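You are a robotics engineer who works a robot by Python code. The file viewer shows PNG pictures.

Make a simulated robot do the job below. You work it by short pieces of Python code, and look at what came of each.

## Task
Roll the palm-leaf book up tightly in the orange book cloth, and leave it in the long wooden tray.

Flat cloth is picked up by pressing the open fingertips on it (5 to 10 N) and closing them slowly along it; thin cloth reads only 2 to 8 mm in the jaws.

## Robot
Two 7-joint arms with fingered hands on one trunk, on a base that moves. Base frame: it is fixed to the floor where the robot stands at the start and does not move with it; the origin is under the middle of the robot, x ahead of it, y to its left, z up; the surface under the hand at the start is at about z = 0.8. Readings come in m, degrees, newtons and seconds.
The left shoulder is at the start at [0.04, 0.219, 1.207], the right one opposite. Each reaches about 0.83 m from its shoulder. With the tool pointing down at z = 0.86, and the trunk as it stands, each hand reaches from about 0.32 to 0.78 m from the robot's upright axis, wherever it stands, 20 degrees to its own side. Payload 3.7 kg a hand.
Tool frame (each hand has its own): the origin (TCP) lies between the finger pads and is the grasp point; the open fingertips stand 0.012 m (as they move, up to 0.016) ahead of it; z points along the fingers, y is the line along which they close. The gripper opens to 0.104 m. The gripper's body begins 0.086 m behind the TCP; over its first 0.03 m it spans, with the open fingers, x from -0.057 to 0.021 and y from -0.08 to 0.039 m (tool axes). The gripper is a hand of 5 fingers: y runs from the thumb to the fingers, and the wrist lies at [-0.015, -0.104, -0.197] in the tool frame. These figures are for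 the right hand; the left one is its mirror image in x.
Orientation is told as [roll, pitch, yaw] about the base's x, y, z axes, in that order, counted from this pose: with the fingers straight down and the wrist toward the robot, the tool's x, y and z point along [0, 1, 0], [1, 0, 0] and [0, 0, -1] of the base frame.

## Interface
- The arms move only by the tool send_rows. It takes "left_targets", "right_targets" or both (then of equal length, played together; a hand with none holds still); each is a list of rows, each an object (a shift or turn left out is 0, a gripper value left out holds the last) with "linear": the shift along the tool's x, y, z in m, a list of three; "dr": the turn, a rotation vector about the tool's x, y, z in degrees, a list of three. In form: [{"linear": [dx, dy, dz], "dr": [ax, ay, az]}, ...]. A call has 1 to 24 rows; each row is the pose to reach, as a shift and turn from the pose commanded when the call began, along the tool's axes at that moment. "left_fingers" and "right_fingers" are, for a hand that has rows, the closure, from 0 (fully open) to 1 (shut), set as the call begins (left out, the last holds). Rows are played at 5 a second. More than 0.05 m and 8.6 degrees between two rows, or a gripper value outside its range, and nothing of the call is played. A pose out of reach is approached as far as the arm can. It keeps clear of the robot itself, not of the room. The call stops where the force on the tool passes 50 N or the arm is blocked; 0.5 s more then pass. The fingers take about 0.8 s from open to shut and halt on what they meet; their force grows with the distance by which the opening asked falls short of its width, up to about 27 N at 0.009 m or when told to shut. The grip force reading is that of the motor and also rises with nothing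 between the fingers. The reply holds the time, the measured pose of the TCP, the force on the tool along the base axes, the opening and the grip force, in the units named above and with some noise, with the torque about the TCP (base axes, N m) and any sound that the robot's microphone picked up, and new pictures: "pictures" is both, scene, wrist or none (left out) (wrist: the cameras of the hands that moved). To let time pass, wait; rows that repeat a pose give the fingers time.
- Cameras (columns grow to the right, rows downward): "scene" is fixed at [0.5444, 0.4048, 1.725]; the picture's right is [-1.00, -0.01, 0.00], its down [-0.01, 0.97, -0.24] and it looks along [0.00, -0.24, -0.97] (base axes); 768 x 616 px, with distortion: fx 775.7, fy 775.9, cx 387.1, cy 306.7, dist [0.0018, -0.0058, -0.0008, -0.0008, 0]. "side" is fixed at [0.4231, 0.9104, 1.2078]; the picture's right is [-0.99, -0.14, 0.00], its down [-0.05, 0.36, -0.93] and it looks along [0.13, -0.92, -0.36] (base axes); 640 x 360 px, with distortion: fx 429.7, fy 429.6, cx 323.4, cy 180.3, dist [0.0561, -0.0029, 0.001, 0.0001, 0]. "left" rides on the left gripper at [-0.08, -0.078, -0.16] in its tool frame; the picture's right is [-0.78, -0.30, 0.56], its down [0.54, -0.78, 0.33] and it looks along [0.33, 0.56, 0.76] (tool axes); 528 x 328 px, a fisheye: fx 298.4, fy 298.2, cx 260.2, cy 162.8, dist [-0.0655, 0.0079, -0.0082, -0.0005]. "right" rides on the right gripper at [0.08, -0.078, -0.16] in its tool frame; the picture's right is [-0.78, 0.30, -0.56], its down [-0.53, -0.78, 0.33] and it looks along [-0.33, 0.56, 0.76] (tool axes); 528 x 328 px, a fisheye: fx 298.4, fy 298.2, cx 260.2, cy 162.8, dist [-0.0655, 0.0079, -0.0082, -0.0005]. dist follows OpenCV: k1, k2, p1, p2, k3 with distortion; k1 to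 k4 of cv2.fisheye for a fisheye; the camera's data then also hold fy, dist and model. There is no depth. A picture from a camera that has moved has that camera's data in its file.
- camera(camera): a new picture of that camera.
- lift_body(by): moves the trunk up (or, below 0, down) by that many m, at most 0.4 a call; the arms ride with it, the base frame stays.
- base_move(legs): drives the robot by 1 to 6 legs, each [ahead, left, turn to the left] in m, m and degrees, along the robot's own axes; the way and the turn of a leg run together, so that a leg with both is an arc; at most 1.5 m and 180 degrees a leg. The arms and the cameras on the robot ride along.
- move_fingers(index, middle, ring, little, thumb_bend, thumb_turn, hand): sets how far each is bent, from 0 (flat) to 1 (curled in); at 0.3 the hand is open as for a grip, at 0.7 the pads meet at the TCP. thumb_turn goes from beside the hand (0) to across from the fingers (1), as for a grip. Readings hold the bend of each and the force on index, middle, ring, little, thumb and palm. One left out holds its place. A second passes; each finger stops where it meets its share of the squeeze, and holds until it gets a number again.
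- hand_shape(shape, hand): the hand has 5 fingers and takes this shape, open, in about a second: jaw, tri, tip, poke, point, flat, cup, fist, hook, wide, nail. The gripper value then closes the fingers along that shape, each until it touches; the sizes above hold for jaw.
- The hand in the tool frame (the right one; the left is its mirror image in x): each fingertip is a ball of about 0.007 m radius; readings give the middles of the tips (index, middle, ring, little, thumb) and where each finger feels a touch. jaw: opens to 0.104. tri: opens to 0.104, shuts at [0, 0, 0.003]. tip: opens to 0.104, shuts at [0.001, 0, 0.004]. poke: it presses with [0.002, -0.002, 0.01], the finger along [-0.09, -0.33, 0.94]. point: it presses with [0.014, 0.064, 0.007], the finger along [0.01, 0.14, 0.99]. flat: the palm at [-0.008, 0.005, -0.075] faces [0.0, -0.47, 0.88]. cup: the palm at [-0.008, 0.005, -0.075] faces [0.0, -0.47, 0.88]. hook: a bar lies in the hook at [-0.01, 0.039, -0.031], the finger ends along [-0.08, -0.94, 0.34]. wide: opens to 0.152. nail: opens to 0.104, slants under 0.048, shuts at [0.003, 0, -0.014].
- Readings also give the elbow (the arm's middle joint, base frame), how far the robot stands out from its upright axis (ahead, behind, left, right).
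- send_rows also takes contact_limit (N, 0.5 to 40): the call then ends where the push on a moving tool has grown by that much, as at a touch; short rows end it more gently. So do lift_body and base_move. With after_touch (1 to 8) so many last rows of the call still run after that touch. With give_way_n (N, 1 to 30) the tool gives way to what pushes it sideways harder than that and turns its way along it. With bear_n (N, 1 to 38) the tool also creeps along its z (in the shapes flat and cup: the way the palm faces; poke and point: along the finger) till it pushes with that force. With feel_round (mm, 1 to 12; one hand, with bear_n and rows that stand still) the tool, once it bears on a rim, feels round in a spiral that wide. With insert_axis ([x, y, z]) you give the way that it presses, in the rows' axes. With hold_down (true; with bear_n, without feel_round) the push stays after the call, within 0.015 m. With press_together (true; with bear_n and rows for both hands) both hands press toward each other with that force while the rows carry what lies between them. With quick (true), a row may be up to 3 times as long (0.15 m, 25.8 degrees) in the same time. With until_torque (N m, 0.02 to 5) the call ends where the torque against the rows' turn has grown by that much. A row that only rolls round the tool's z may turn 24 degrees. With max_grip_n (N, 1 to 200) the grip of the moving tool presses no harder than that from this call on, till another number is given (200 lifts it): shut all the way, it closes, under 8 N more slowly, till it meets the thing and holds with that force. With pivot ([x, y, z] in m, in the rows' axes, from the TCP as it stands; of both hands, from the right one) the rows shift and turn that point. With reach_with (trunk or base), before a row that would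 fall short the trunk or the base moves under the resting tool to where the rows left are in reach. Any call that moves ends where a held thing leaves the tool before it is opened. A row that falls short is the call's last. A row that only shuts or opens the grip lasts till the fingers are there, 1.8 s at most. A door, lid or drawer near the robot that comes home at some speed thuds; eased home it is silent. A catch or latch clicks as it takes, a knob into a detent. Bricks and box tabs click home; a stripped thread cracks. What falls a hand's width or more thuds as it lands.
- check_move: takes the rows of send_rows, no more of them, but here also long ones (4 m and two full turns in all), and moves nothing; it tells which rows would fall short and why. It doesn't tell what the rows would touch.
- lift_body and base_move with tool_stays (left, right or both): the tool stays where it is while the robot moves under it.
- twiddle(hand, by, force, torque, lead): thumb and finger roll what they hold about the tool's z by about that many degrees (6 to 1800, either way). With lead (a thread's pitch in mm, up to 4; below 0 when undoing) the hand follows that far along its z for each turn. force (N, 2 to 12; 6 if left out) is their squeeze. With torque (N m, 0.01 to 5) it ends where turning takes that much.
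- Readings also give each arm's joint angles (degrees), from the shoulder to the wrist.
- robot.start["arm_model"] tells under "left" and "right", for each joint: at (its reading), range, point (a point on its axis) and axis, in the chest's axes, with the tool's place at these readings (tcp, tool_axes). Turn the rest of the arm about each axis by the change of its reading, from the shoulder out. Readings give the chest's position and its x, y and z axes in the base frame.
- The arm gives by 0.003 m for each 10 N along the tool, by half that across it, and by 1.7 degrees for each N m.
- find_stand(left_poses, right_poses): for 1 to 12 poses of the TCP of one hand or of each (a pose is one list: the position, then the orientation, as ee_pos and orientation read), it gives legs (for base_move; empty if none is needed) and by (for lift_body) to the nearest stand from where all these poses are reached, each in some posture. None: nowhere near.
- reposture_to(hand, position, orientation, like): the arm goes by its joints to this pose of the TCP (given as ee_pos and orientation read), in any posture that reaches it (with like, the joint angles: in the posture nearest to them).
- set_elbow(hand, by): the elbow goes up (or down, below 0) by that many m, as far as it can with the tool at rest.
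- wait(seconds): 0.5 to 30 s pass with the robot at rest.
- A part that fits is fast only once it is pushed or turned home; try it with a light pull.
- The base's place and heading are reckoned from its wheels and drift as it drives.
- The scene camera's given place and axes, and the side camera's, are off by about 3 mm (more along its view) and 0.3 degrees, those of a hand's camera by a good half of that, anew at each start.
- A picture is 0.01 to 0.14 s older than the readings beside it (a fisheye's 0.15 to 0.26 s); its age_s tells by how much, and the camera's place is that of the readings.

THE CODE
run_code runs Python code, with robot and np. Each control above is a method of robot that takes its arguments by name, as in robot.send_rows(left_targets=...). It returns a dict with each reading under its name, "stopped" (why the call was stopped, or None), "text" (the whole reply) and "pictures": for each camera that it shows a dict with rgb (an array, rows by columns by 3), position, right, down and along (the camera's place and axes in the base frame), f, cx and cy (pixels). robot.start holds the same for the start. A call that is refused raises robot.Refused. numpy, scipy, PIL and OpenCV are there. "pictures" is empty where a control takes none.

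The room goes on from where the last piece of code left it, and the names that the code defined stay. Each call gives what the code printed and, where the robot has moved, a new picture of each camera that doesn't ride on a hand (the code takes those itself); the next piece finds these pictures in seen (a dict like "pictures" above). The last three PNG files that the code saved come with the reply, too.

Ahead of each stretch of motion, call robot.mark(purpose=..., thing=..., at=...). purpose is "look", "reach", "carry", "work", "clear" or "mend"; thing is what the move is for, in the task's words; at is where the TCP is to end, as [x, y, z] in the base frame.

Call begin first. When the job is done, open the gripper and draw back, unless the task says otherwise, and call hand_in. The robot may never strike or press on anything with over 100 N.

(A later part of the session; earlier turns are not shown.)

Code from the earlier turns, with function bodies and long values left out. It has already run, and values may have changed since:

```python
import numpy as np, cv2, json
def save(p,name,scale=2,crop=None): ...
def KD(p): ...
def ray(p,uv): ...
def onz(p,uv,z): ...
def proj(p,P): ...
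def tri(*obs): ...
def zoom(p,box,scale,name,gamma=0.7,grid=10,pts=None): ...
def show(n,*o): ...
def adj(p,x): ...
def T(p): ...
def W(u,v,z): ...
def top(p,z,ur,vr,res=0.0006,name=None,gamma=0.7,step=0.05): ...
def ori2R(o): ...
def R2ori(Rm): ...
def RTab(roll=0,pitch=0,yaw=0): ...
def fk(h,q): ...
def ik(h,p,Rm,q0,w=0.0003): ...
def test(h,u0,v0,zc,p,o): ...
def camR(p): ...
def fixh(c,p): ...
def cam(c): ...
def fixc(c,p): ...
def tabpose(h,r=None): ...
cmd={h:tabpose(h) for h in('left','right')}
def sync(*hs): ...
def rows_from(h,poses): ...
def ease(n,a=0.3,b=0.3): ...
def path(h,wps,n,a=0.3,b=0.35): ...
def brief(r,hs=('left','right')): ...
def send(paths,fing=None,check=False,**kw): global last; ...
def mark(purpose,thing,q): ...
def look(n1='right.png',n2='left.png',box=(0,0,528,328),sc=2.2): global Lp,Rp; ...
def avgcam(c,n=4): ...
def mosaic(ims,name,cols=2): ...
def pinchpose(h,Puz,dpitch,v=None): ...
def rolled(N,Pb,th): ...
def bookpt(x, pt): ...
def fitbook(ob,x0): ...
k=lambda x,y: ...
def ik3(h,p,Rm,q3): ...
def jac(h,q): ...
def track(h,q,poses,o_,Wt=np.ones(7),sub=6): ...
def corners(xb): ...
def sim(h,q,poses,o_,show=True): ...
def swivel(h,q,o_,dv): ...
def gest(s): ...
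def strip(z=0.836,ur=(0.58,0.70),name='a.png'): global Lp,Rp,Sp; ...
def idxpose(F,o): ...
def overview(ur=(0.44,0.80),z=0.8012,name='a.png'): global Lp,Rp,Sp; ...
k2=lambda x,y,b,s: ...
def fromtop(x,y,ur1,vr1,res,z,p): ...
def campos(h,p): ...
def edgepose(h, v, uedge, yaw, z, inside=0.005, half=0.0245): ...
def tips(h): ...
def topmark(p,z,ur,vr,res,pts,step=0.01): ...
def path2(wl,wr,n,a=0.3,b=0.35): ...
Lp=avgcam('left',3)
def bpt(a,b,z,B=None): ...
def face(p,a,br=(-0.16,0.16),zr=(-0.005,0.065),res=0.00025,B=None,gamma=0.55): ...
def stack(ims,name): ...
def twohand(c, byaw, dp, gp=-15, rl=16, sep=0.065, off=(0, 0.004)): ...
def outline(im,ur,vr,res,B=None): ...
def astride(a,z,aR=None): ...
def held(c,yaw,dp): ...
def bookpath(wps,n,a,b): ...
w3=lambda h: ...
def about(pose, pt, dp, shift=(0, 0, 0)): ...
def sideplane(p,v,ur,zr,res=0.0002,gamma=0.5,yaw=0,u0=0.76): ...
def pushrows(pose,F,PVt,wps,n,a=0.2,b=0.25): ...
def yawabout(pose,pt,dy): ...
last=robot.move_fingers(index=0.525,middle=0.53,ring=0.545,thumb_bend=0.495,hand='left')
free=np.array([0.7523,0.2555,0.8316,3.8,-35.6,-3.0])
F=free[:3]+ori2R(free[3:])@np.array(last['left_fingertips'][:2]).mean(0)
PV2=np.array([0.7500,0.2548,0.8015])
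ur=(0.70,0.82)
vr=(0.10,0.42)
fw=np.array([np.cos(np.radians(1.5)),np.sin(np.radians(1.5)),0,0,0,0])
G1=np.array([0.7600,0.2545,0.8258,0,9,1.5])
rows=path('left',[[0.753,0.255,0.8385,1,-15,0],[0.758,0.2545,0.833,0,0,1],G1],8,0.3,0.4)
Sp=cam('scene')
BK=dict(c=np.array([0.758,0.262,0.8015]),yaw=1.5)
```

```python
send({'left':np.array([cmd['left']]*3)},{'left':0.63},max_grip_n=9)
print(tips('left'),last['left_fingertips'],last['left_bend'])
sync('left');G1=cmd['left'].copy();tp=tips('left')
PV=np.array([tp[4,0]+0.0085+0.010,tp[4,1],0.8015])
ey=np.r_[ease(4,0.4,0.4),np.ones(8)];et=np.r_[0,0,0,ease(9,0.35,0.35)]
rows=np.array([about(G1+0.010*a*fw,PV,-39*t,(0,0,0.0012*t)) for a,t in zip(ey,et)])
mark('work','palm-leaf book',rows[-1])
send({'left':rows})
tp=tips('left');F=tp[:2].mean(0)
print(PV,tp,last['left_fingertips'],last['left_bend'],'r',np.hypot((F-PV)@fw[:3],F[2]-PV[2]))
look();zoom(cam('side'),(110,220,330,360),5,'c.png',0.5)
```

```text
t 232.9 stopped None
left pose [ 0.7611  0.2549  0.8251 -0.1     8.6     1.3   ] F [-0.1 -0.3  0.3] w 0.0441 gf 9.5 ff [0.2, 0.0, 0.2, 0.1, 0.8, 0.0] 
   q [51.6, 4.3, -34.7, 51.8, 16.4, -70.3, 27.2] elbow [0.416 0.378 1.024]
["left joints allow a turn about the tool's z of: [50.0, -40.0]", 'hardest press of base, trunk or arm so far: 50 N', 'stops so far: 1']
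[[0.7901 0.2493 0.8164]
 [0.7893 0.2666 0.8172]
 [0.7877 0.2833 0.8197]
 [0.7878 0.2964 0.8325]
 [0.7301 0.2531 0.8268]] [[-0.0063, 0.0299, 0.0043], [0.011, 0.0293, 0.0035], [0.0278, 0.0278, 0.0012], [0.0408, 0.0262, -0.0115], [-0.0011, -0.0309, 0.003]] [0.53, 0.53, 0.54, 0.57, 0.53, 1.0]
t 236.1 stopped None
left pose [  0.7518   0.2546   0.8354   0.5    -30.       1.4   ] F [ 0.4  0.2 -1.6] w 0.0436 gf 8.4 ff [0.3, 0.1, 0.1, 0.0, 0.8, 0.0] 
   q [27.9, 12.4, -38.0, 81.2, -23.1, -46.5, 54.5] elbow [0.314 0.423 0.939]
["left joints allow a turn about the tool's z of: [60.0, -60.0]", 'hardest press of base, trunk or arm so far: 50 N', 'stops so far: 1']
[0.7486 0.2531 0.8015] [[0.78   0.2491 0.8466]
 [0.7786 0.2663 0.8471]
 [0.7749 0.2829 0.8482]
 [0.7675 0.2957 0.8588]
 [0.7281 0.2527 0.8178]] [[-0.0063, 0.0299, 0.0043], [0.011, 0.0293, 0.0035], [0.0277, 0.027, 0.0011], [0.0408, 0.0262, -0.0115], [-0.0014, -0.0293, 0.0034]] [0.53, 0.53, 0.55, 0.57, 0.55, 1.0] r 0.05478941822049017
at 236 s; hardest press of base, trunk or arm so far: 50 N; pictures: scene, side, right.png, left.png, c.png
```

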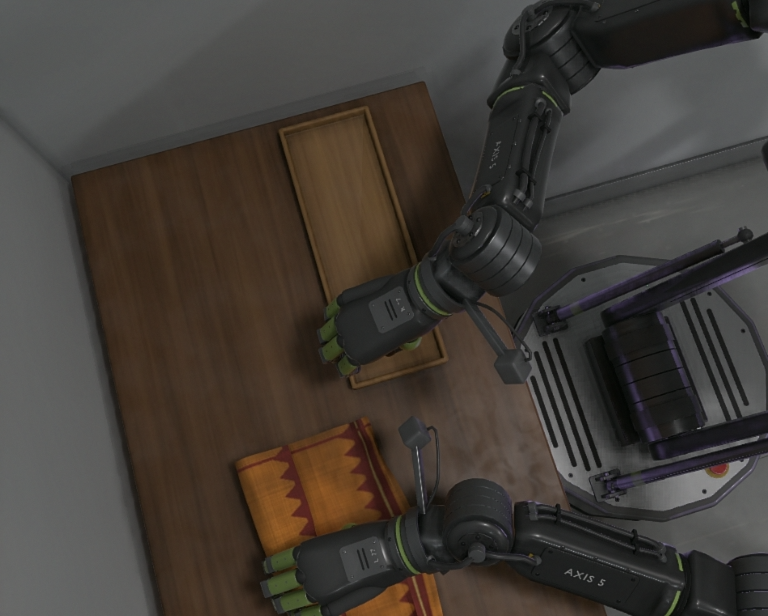

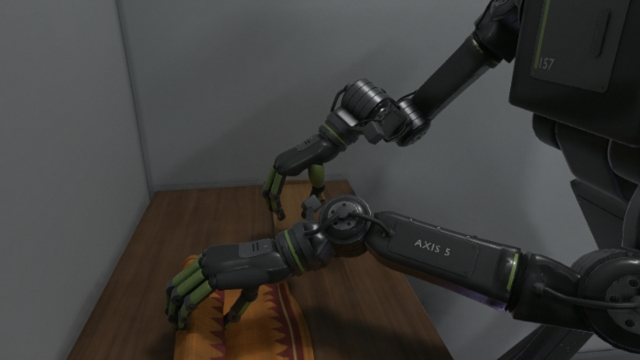

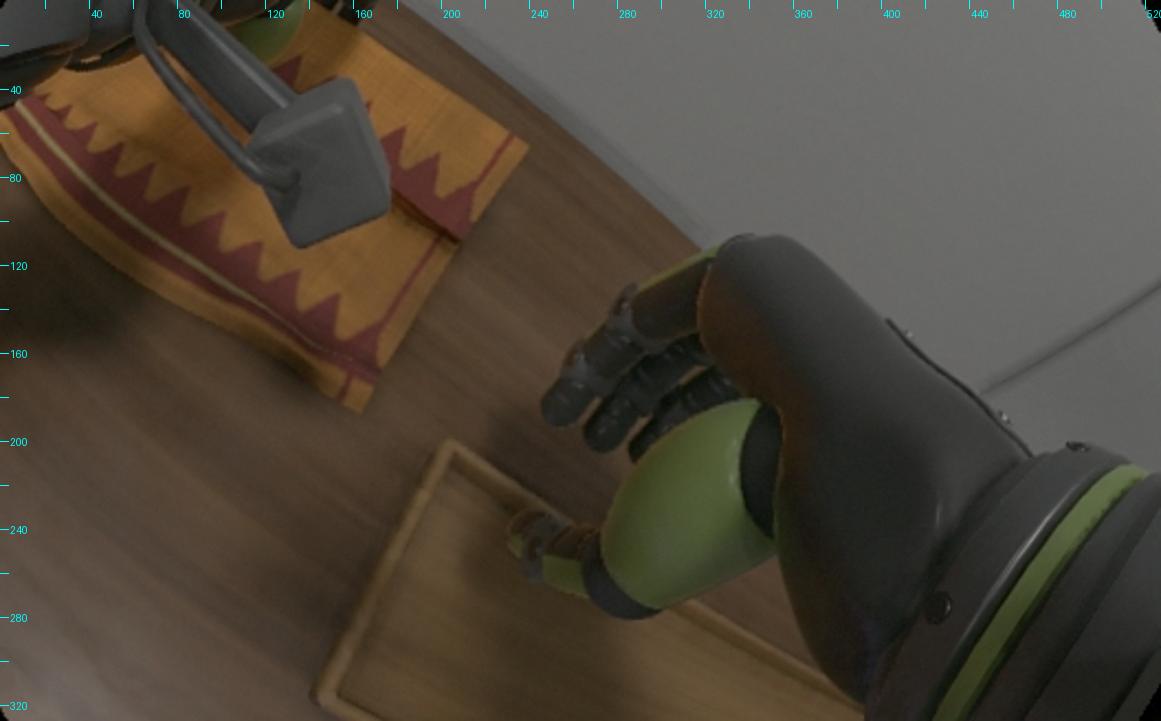

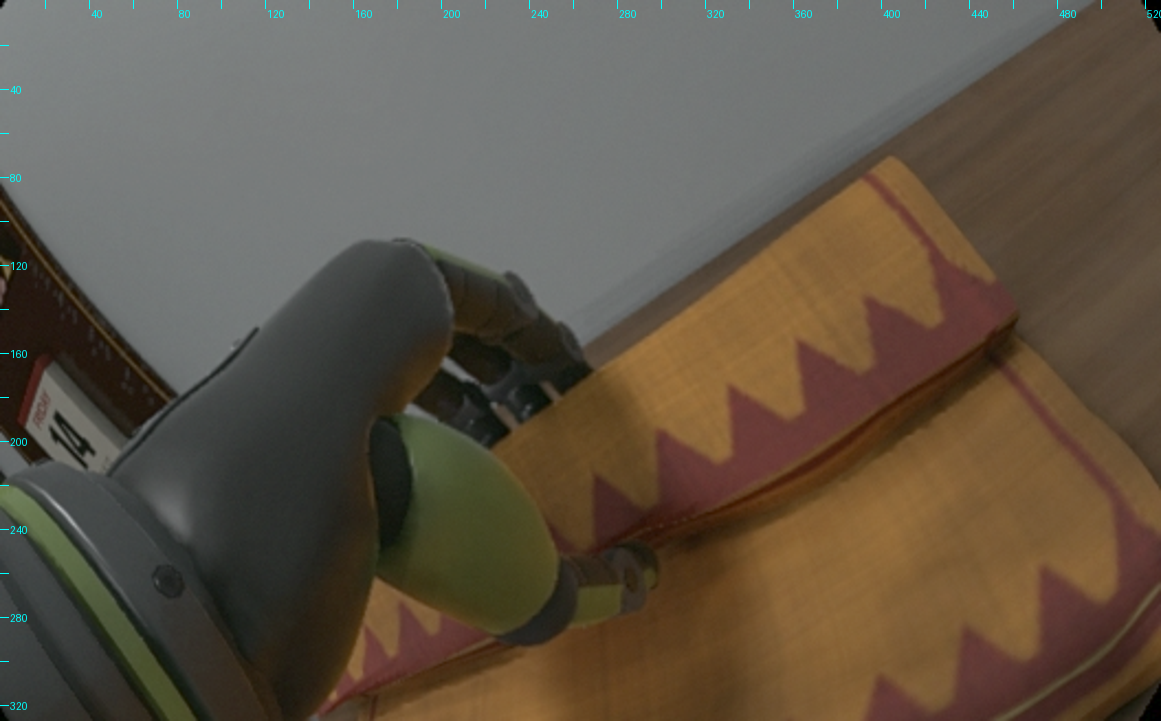

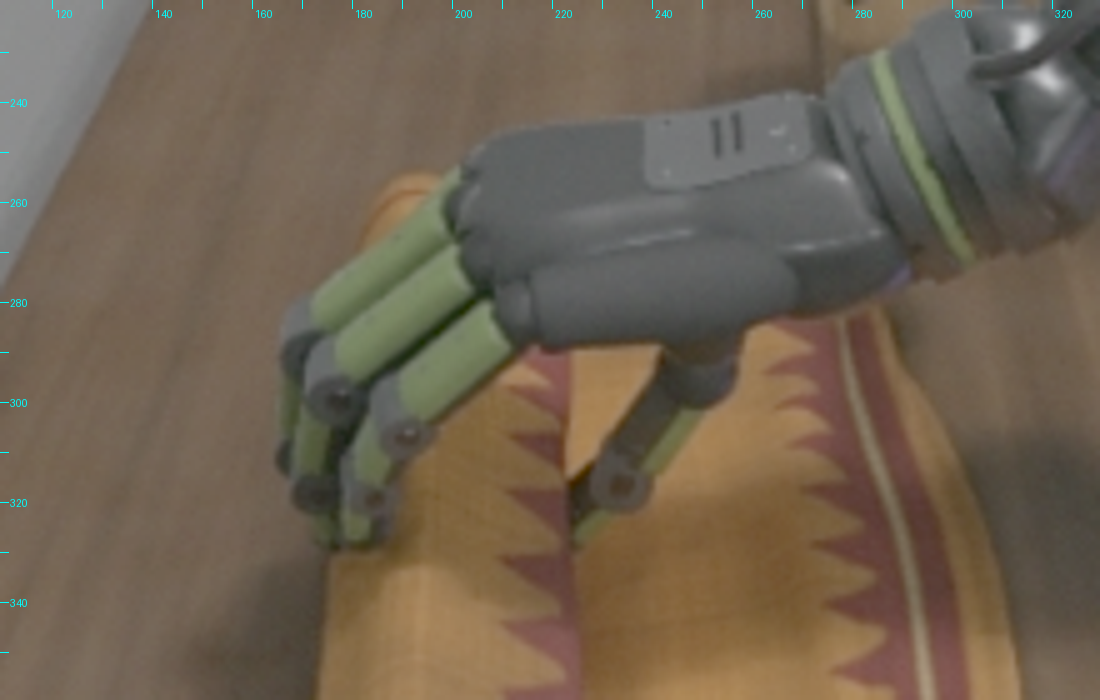

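```python
sync('left','right')
print(tabpose('left'), tabpose('right'))
print(tips('left'))
zoom(cam('side'),(110,220,330,360),5,'c.png',0.5)
look()
```

```text
[  0.7518   0.2546   0.8354   0.5    -30.       1.4   ] [ 0.6141  0.0652  0.8834 -0.1    -8.      4.9   ]
[[0.78   0.2491 0.8466]
 [0.7786 0.2663 0.8471]
 [0.7749 0.2829 0.8482]
 [0.7675 0.2957 0.8588]
 [0.7281 0.2527 0.8178]]
at 236 s; hardest press of base, trunk or arm so far: 50 N; pictures: c.png, right.png, left.png
```

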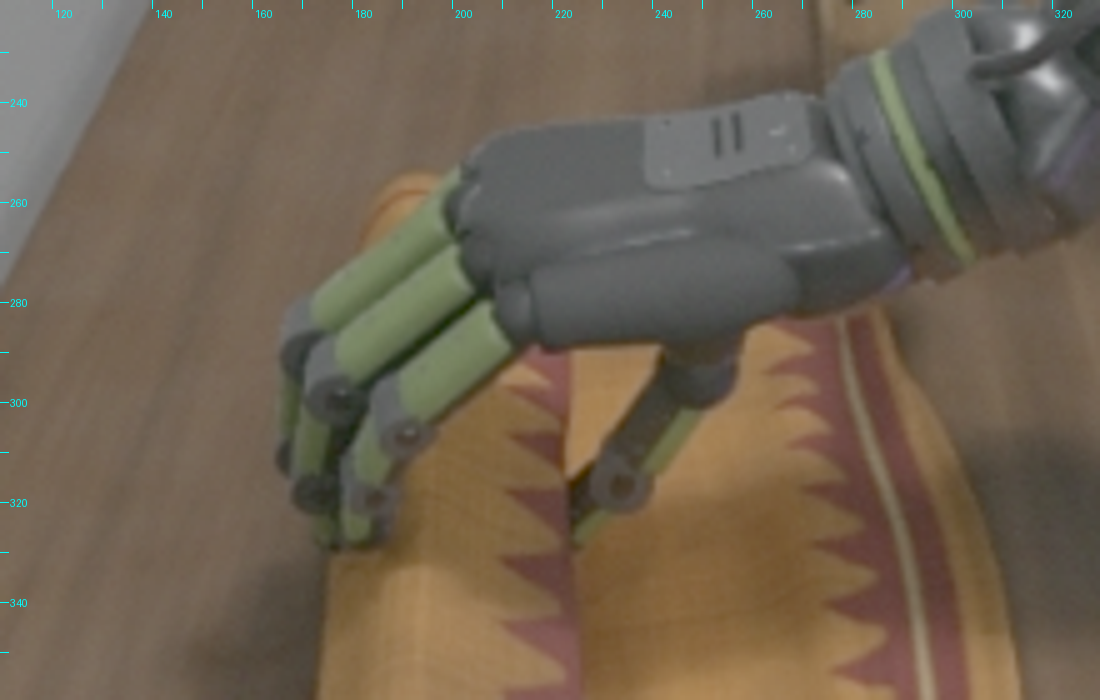

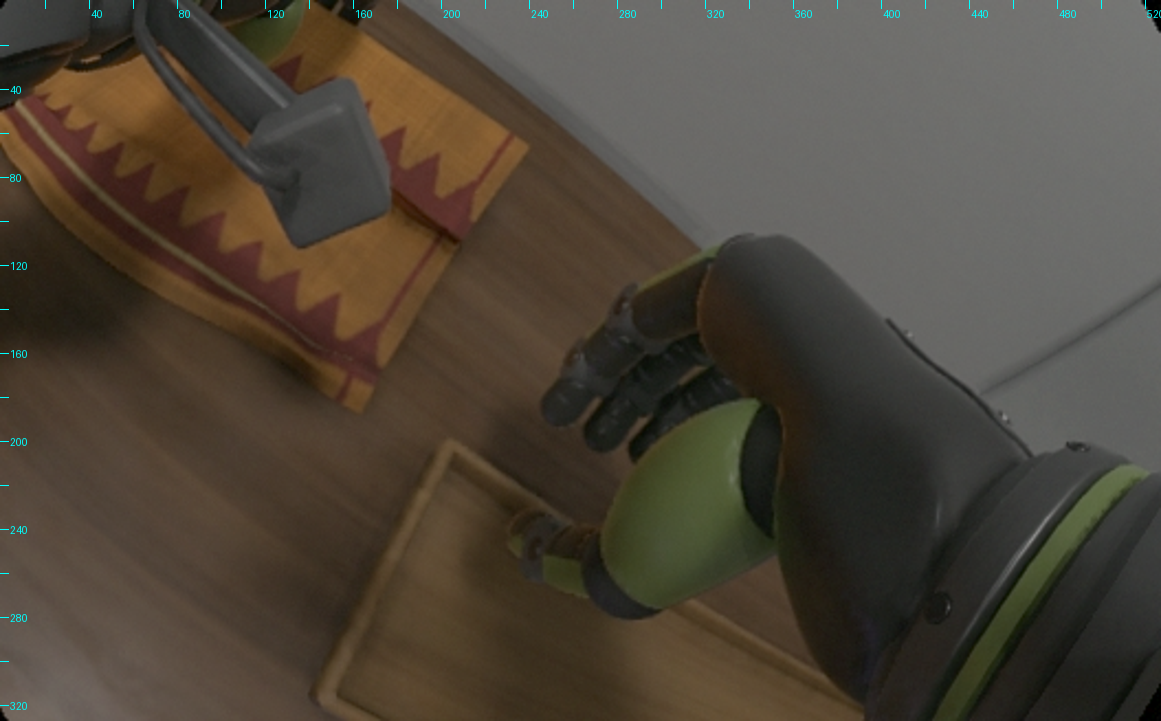

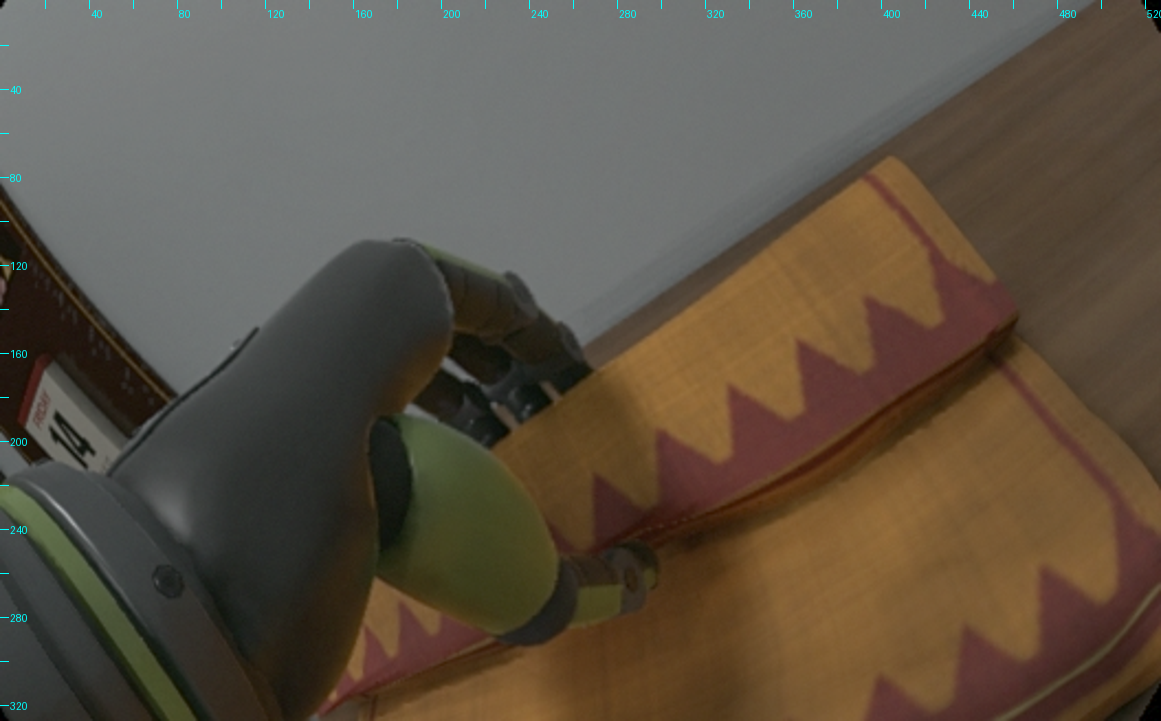

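```python
p0=cmd['left'].copy()
mark('work','palm-leaf book in the orange cloth: roll it over',p0)
rows=[about(p0,PV,-2*s,(0,0,-0.0015*s)) for s in (0.5,1,1)]
r=send({'left':np.array(rows)})
t=tips('left');F=t[:2].mean(0);print(t,F,np.hypot((F-PV)@fw[:3],F[2]-PV[2]))
print({k_:v_ for k_,v_ in r.items() if k_.startswith('left') and 'bend' in k_})
```

```text
t 236.7 stopped None
left pose [  0.7504   0.2542   0.8354   0.2    -31.8      1.4   ] F [-0.1 -0.1 -1.2] w 0.0436 gf 8.8 ff [0.3, 0.1, 0.2, 0.0, 0.7, 0.0] 
   q [26.6, 12.1, -37.6, 81.2, -26.7, -44.6, 56.7] elbow [0.31  0.422 0.937]
["left joints allow a turn about the tool's z of: [60.0, -50.0]", 'hardest press of base, trunk or arm so far: 50 N', 'stops so far: 1']
[[0.7782 0.2486 0.8475]
 [0.7768 0.2659 0.8479]
 [0.7732 0.2825 0.8488]
 [0.7655 0.2954 0.8591]
 [0.7273 0.2523 0.8171]] [0.7775 0.2573 0.8477] 0.054538155916043836
{'left_bend': [0.53, 0.53, 0.55, 0.57, 0.55, 1.0]}
at 237 s; hardest press of base, trunk or arm so far: 50 N; pictures: scene, side
```

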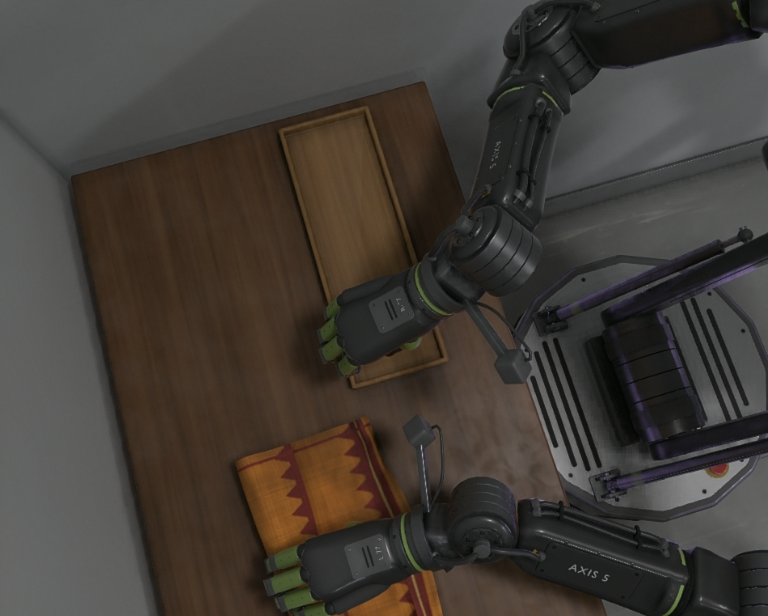

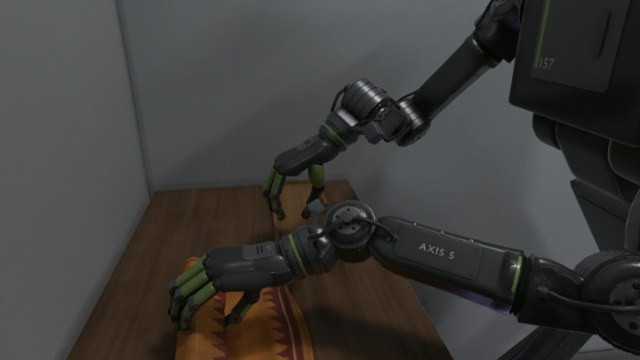

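```python
p0=cmd['left'].copy()
r=send({'left':np.array([p0+[0,0,-0.0008,0,0,0]]*2)})
t=tips('left');F=t[:2].mean(0);print(t,F,np.hypot((F-PV)@fw[:3],F[2]-PV[2]))
if t[4,2]>0.8150:
    last=robot.move_fingers(index=0.535,middle=0.535,ring=0.55,thumb_bend=0.505,hand='left');brief(last,['left'])
    t=tips('left');F=t[:2].mean(0);print(t,F,np.hypot((F-PV)@fw[:3],F[2]-PV[2]),last['left_bend'])
zoom(cam('side'),(110,220,330,360),5,'c.png',0.5)
look()
```

```text
t 237.5 stopped None
left pose [  0.7504   0.2546   0.835    0.2    -31.9      1.4   ] F [-0.5  0.5 -0.5] w 0.0436 gf 9.1 ff [0.3, 0.1, 0.2, 0.0, 0.7, 0.1] 
   q [26.5, 12.1, -37.6, 81.1, -26.8, -44.5, 56.8] elbow [0.31  0.422 0.937]
["left joints allow a turn about the tool's z of: [70.0, -50.0]", 'hardest press of base, trunk or arm so far: 50 N', 'stops so far: 1']
[[0.7782 0.249  0.8471]
 [0.7768 0.2663 0.8475]
 [0.7732 0.2829 0.8484]
 [0.7655 0.2958 0.8587]
 [0.7274 0.2527 0.8166]] [0.7775 0.2577 0.8473] 0.05424749152991958
t 238.5 stopped None
left pose [  0.7505   0.2546   0.8351   0.2    -31.9      1.5   ] F [0.3 0.4 0.7] w 0.0494 gf 0.0 ff [0.0, 0.0, 0.1, 0.0, 0.0, 0.0] 
   q [26.5, 12.1, -37.5, 81.1, -26.8, -44.5, 56.8] elbow [0.31  0.422 0.937]
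['hardest press of base, trunk or arm so far: 50 N', 'stops so far: 1']
[[0.7778 0.25   0.8479]
 [0.7772 0.2643 0.8471]
 [0.7745 0.2826 0.8489]
 [0.7655 0.2958 0.8588]
 [0.7223 0.2531 0.8129]] [0.7775 0.2572 0.8475] 0.05433314169058627 [0.53, 0.53, 0.54, 0.57, 0.51, 1.0]
at 239 s; hardest press of base, trunk or arm so far: 50 N; pictures: scene, side, c.png, right.png, left.png
```

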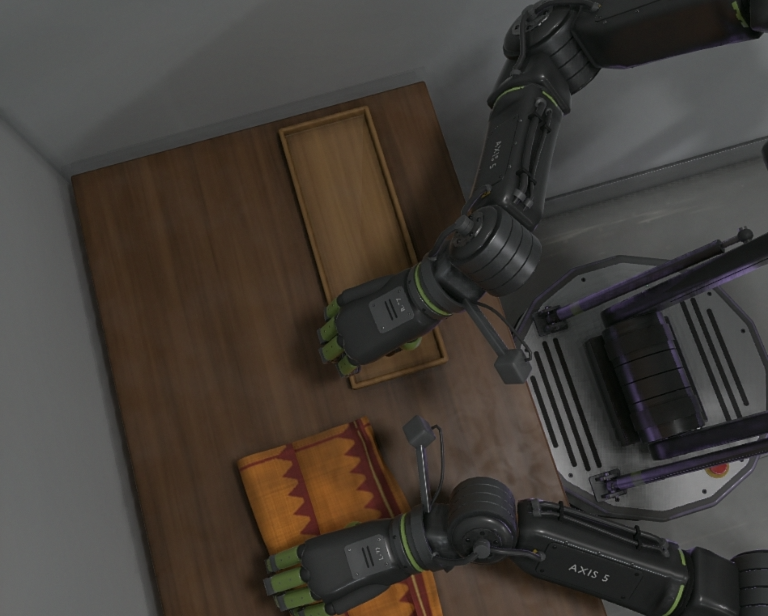

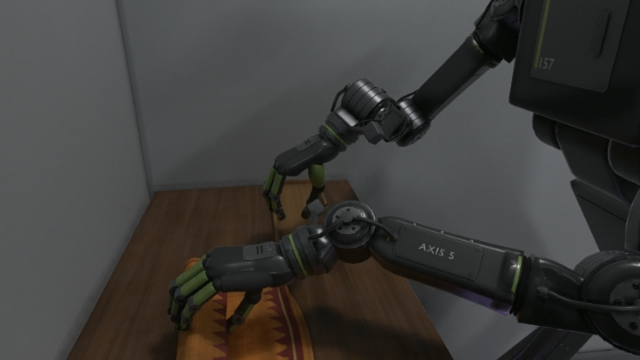

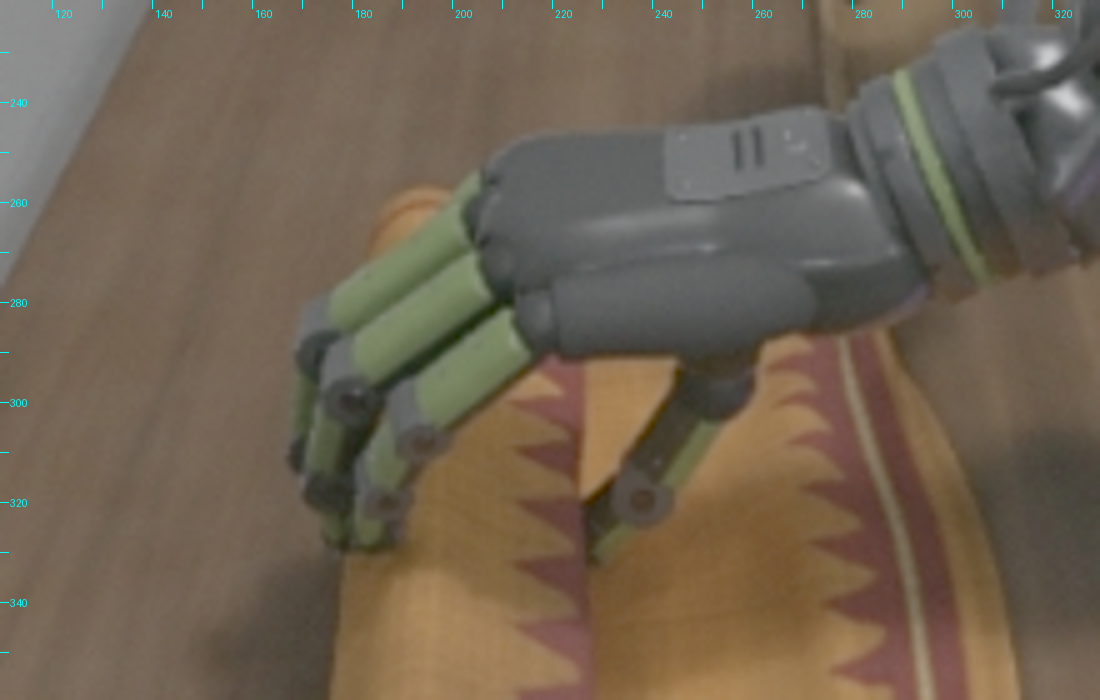

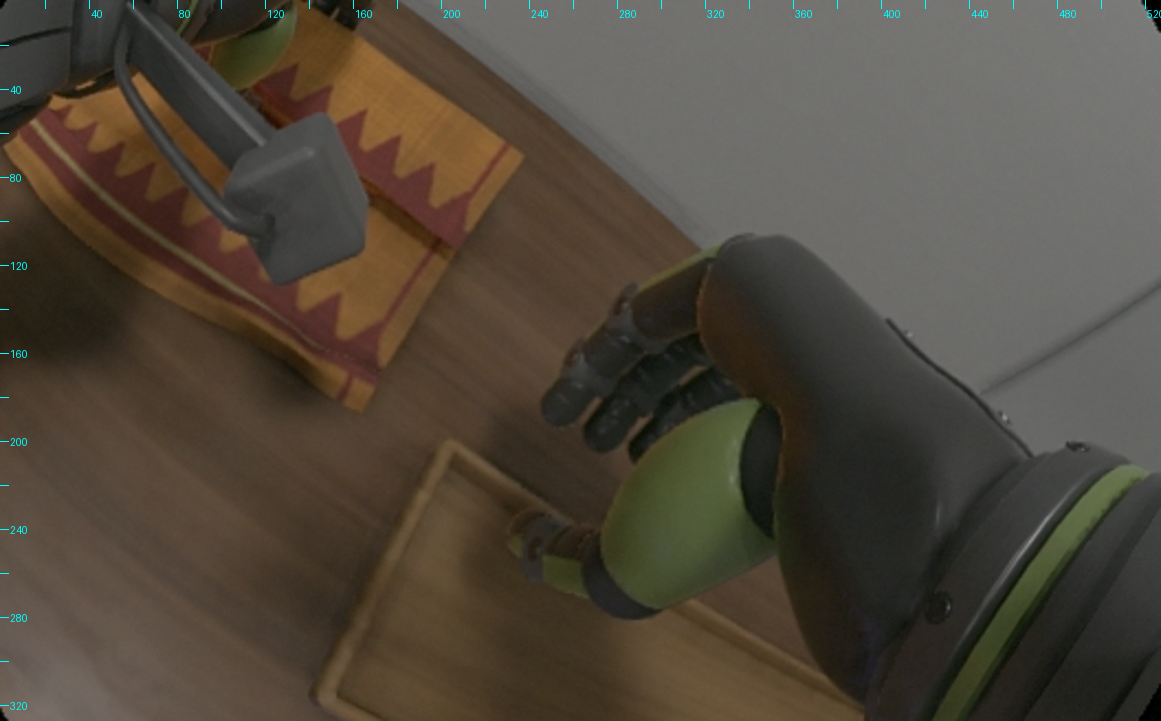

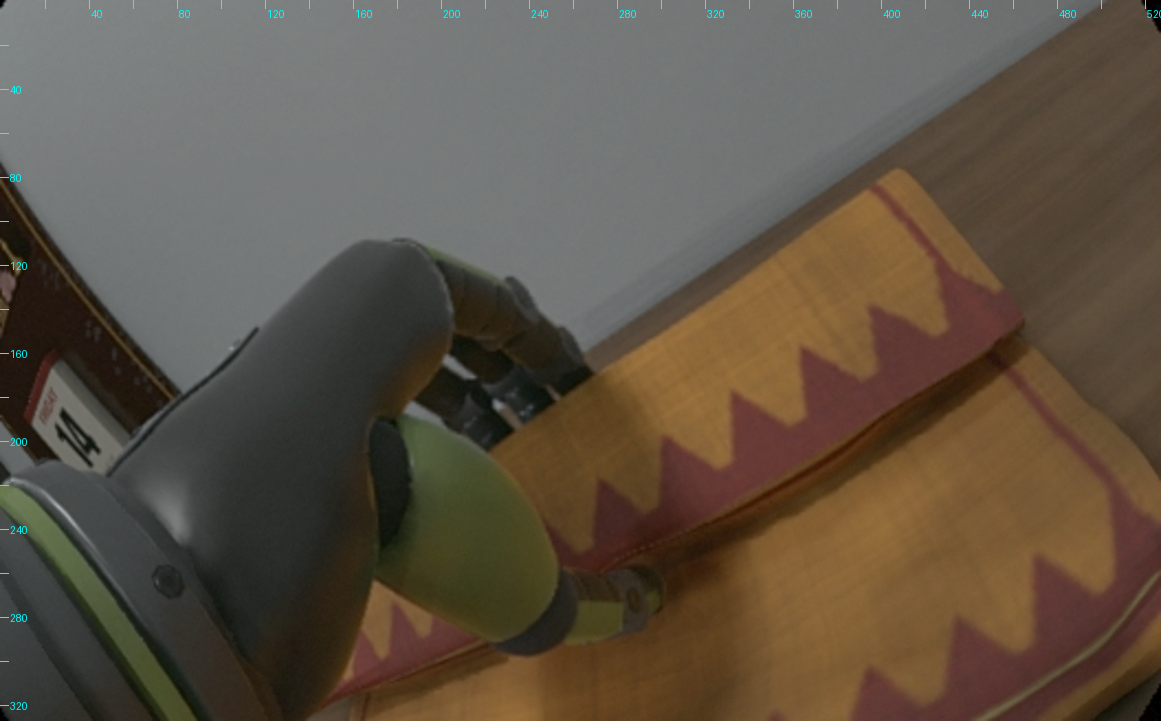

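```python
sync('left');p0=cmd['left'].copy()
t=tips('left');F=t[:2].mean(0)
rows=pushrows(p0,F,PV,[[0.8,6,-0.8],[2.5,14,-0.9],[10,22,-0.6],[21,28,0.3],[29,31,2]],12)
mark('work','palm-leaf book in the orange cloth: roll it over',rows[-1])
r=send({'left':rows})
t=tips('left');F=t[:2].mean(0);print(t,F,np.hypot((F-PV)@fw[:3],F[2]-PV[2]))
zoom(cam('side'),(110,220,330,360),5,'c.png',0.5)
look()
```

```text
t 240.3 stopped stopped in row 7 (left hand): the held thing left the tool; the commanded pose is now the measured one
left pose [  0.7413   0.2539   0.8471   0.3    -12.2      1.4   ] F [0.6 0.3 0.7] w 0.0488 gf 0.0 ff [0.1, 0.0, 0.0, 0.0, 0.0, 0.0] 
   q [36.8, 12.7, -38.5, 80.7, 0.6, -64.2, 41.0] elbow [0.355 0.43  0.968]
["left joints allow a turn about the tool's z of: [110.0, -90.0]", 'hardest press of base, trunk or arm so far: 50 N', 'stops so far: 1', 'stopped in row 7 (left hand): the held thing left the tool; the commanded pose is now the measured one']
[[0.7713 0.2494 0.8499]
 [0.7704 0.2637 0.8493]
 [0.7685 0.282  0.8519]
 [0.7634 0.2952 0.8641]
 [0.7087 0.2534 0.8371]] [0.7709 0.2565 0.8496] 0.05305125666690265
at 240 s; hardest press of base, trunk or arm so far: 50 N; pictures: scene, side, c.png, right.png, left.png
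```

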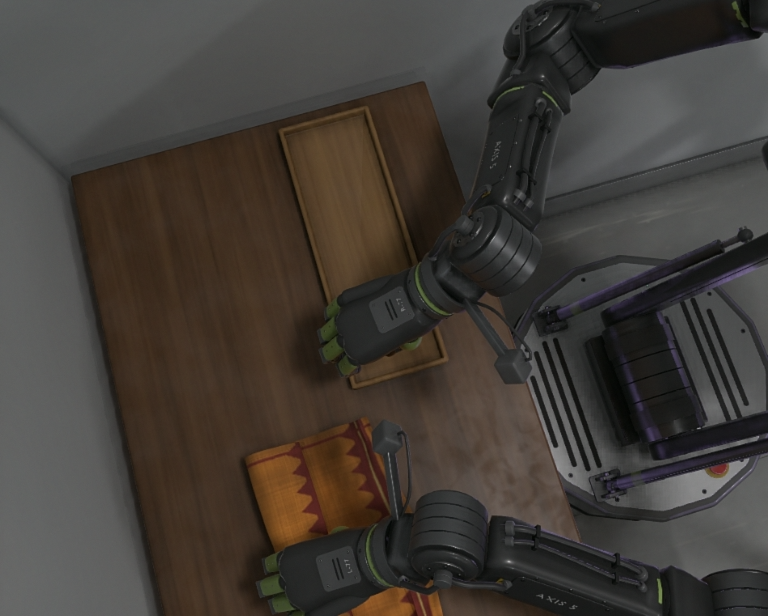

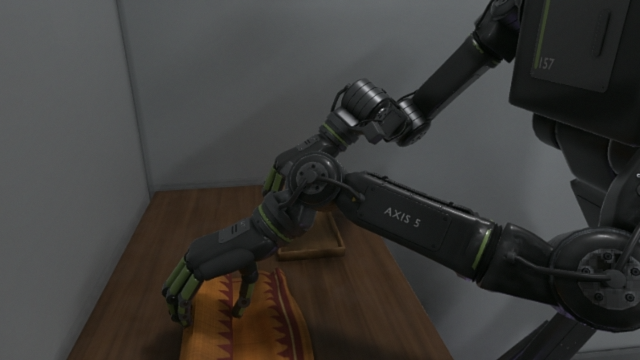

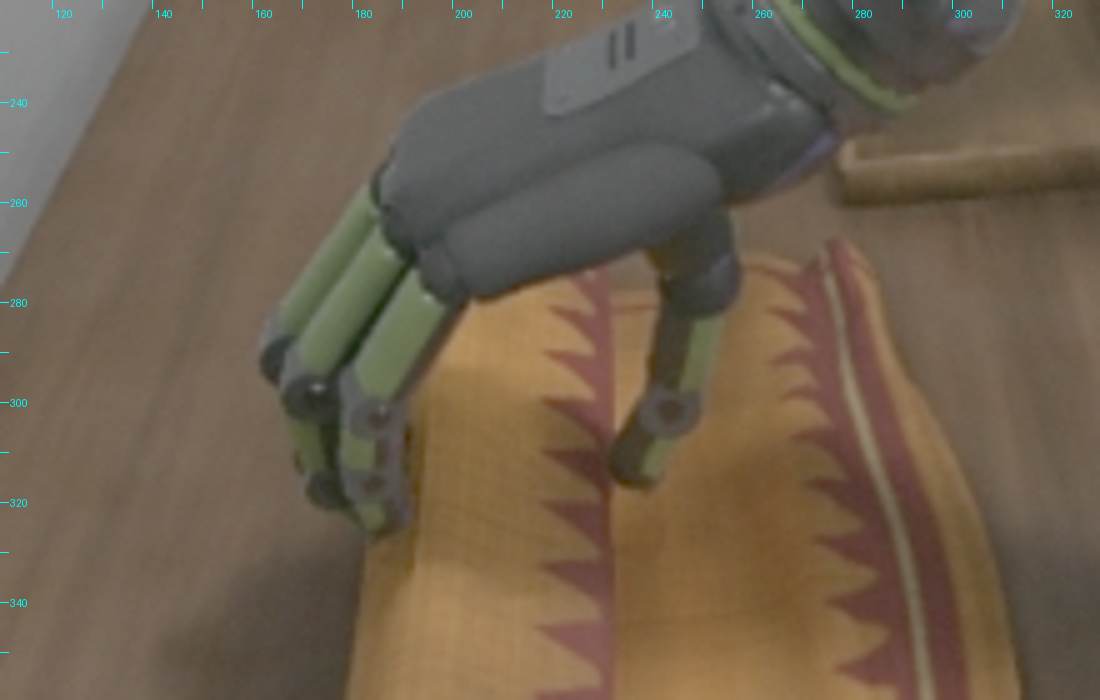

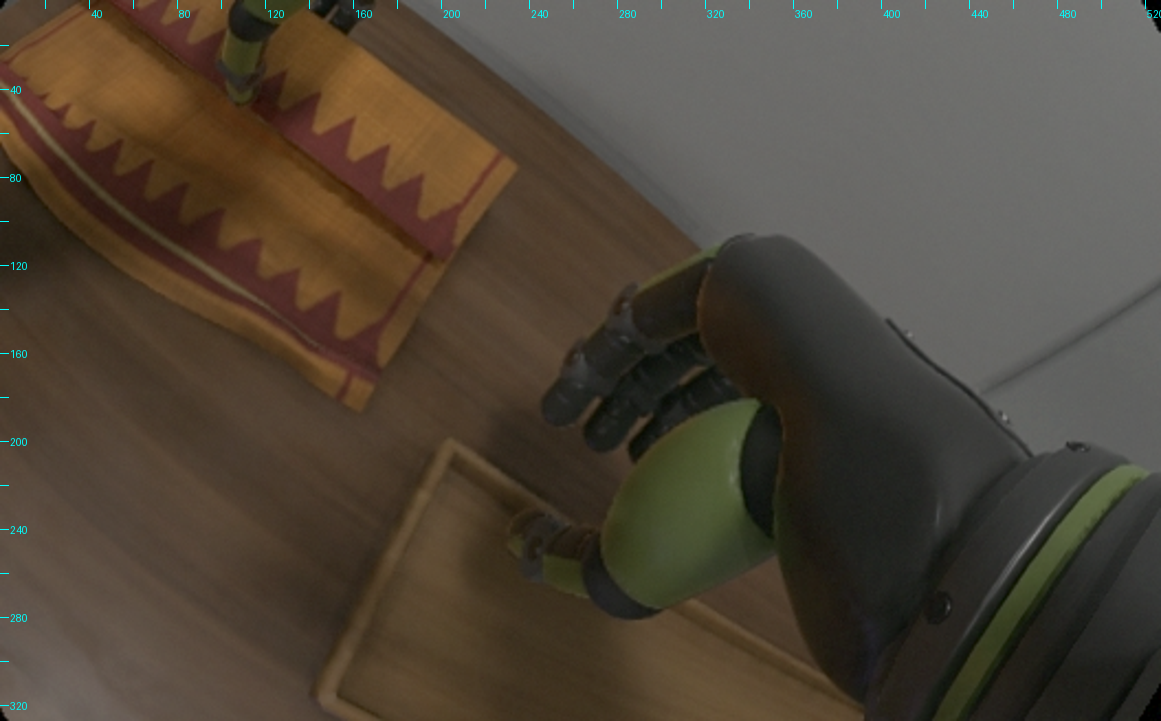

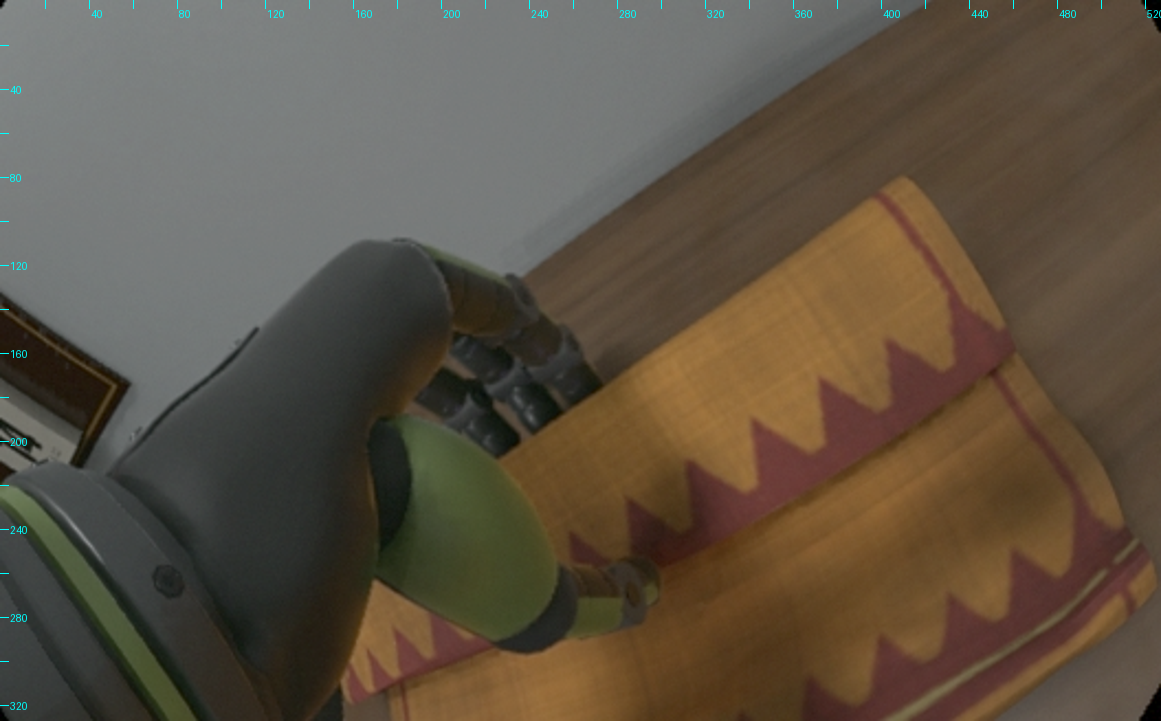

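```python
sync('left');p0=cmd['left'].copy()
t=tips('left');F=t[:2].mean(0)
rows=pushrows(p0,F,PV,[[7,5,0.0],[16,10,0.8]],6)
mark('work','palm-leaf book in the orange cloth: roll it over',rows[-1])
r=send({'left':rows})
t=tips('left');F=t[:2].mean(0);print(t,F,np.hypot((F-PV)@fw[:3],F[2]-PV[2]))
zoom(cam('side'),(110,220,330,360),5,'c.png',0.5)
look()
```

```text
t 241.7 stopped None
left pose [ 0.7271  0.2538  0.856   0.3    -2.6     1.5   ] F [0.2 0.4 0.2] w 0.0487 gf 0.0 ff [0.1, 0.0, 0.0, 0.0, 0.0, 0.1] 
   q [40.6, 11.7, -36.9, 79.9, 9.0, -74.6, 36.3] elbow [0.371 0.422 0.982]
["left joints allow a turn about the tool's z of: [90.0, -80.0]", 'hardest press of base, trunk or arm so far: 50 N', 'stops so far: 1']
[[0.7571 0.2493 0.8538]
 [0.7562 0.2636 0.8533]
 [0.7547 0.282  0.856 ]
 [0.7516 0.2952 0.8689]
 [0.6932 0.2531 0.8516]] [0.7567 0.2565 0.8536] 0.05268176492123495
at 242 s; hardest press of base, trunk or arm so far: 50 N; pictures: scene, side, c.png, right.png, left.png
```

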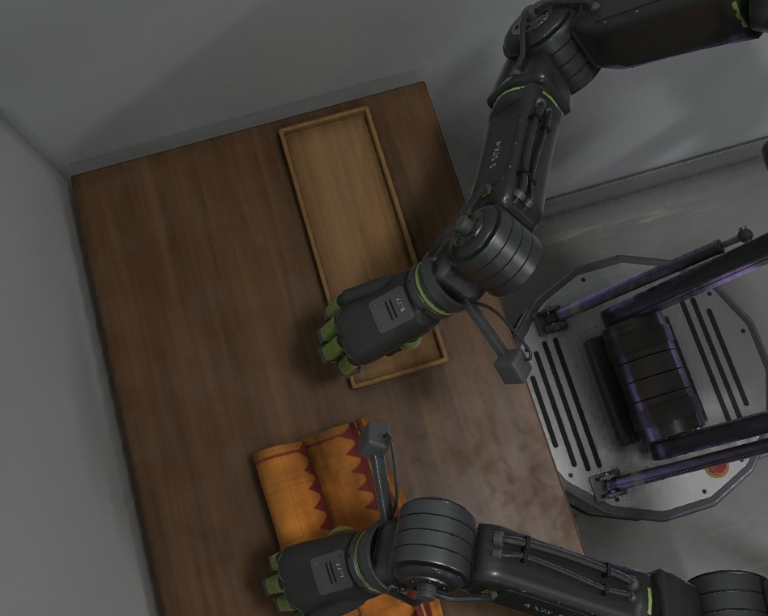

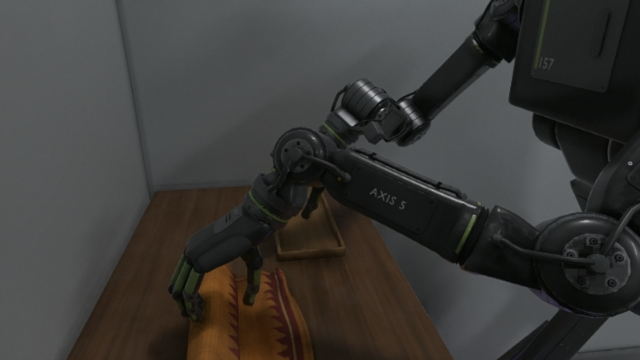

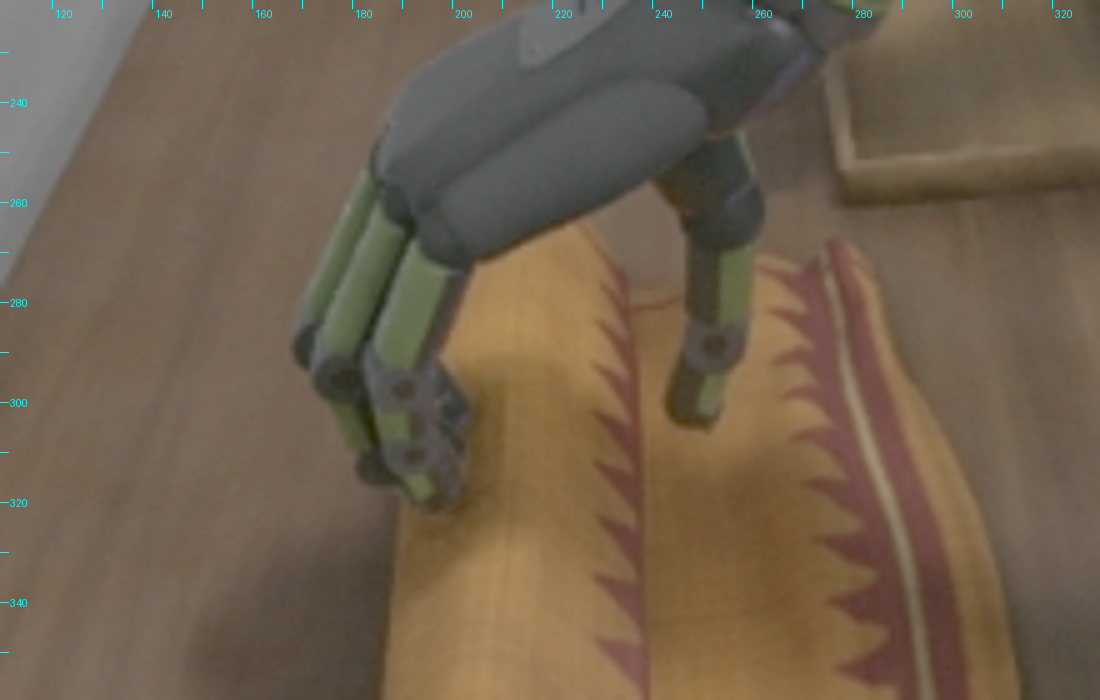

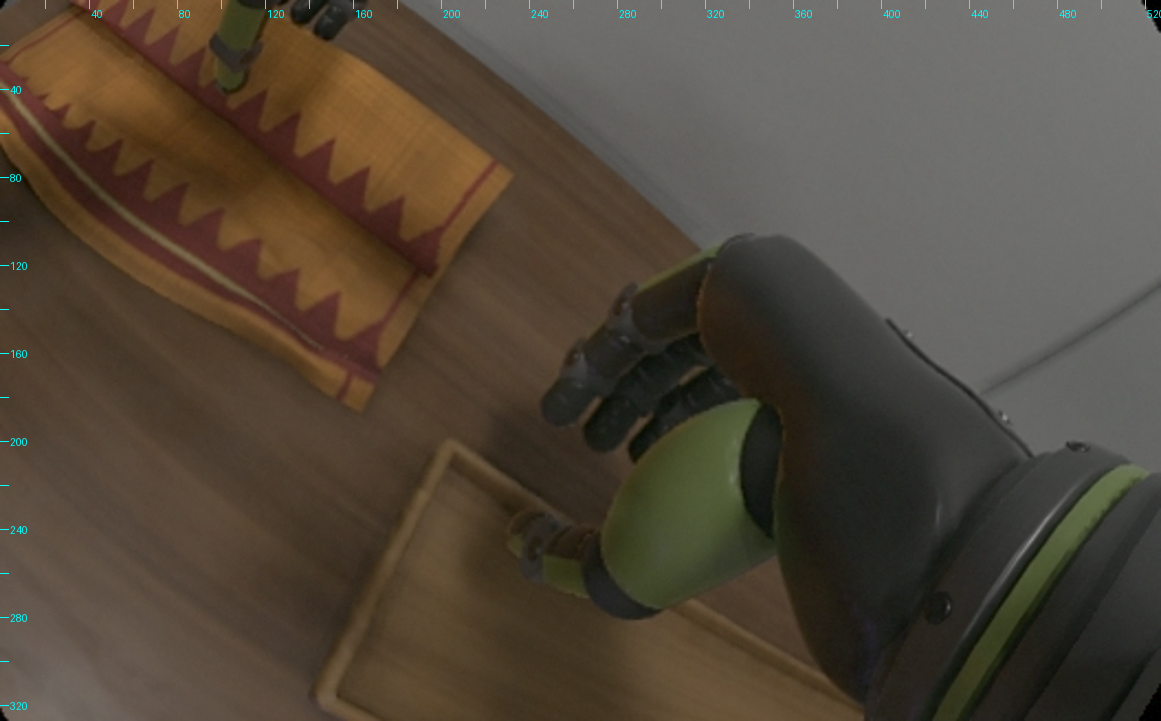

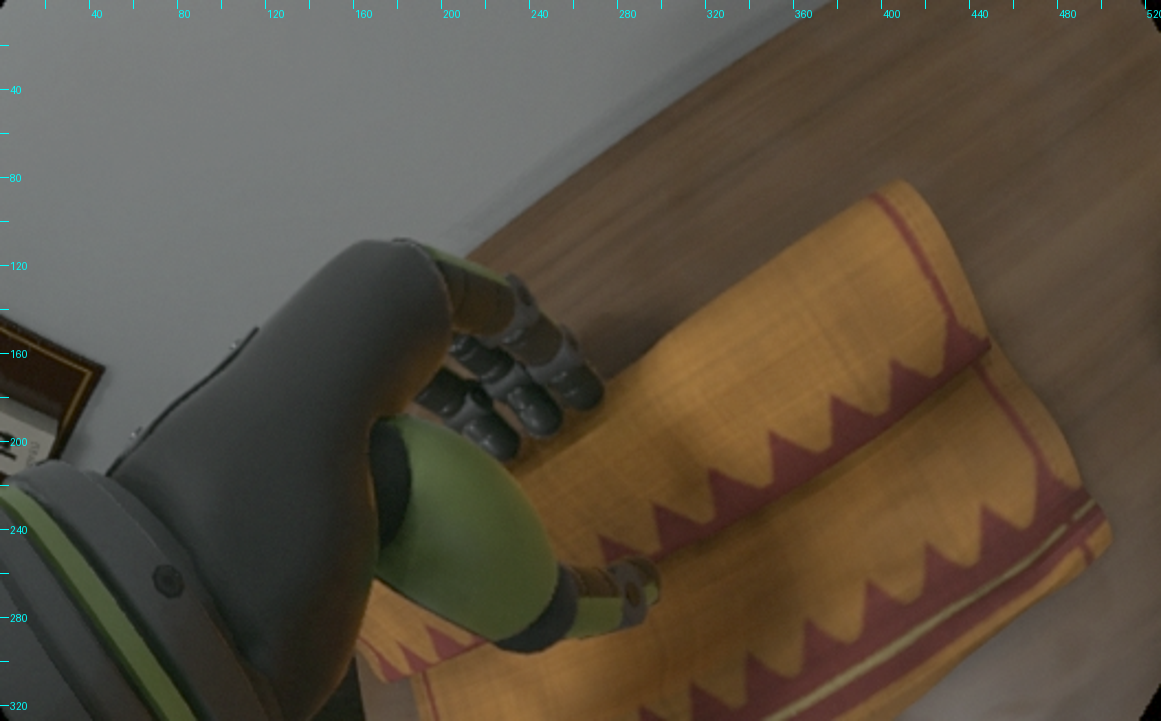

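```python
import inspect
print(BK)
S=avgcam('scene'); Sd=avgcam('side')
zoom(S,(220,400,460,616),5,'a.png',0.7)
zoom(Sd,(160,240,330,360),7,'c.png',0.5)
```

```text
{'c': array([0.758 , 0.262 , 0.8015]), 'yaw': 1.5}
at 242 s; hardest press of base, trunk or arm so far: 50 N; pictures: a.png, c.png
```

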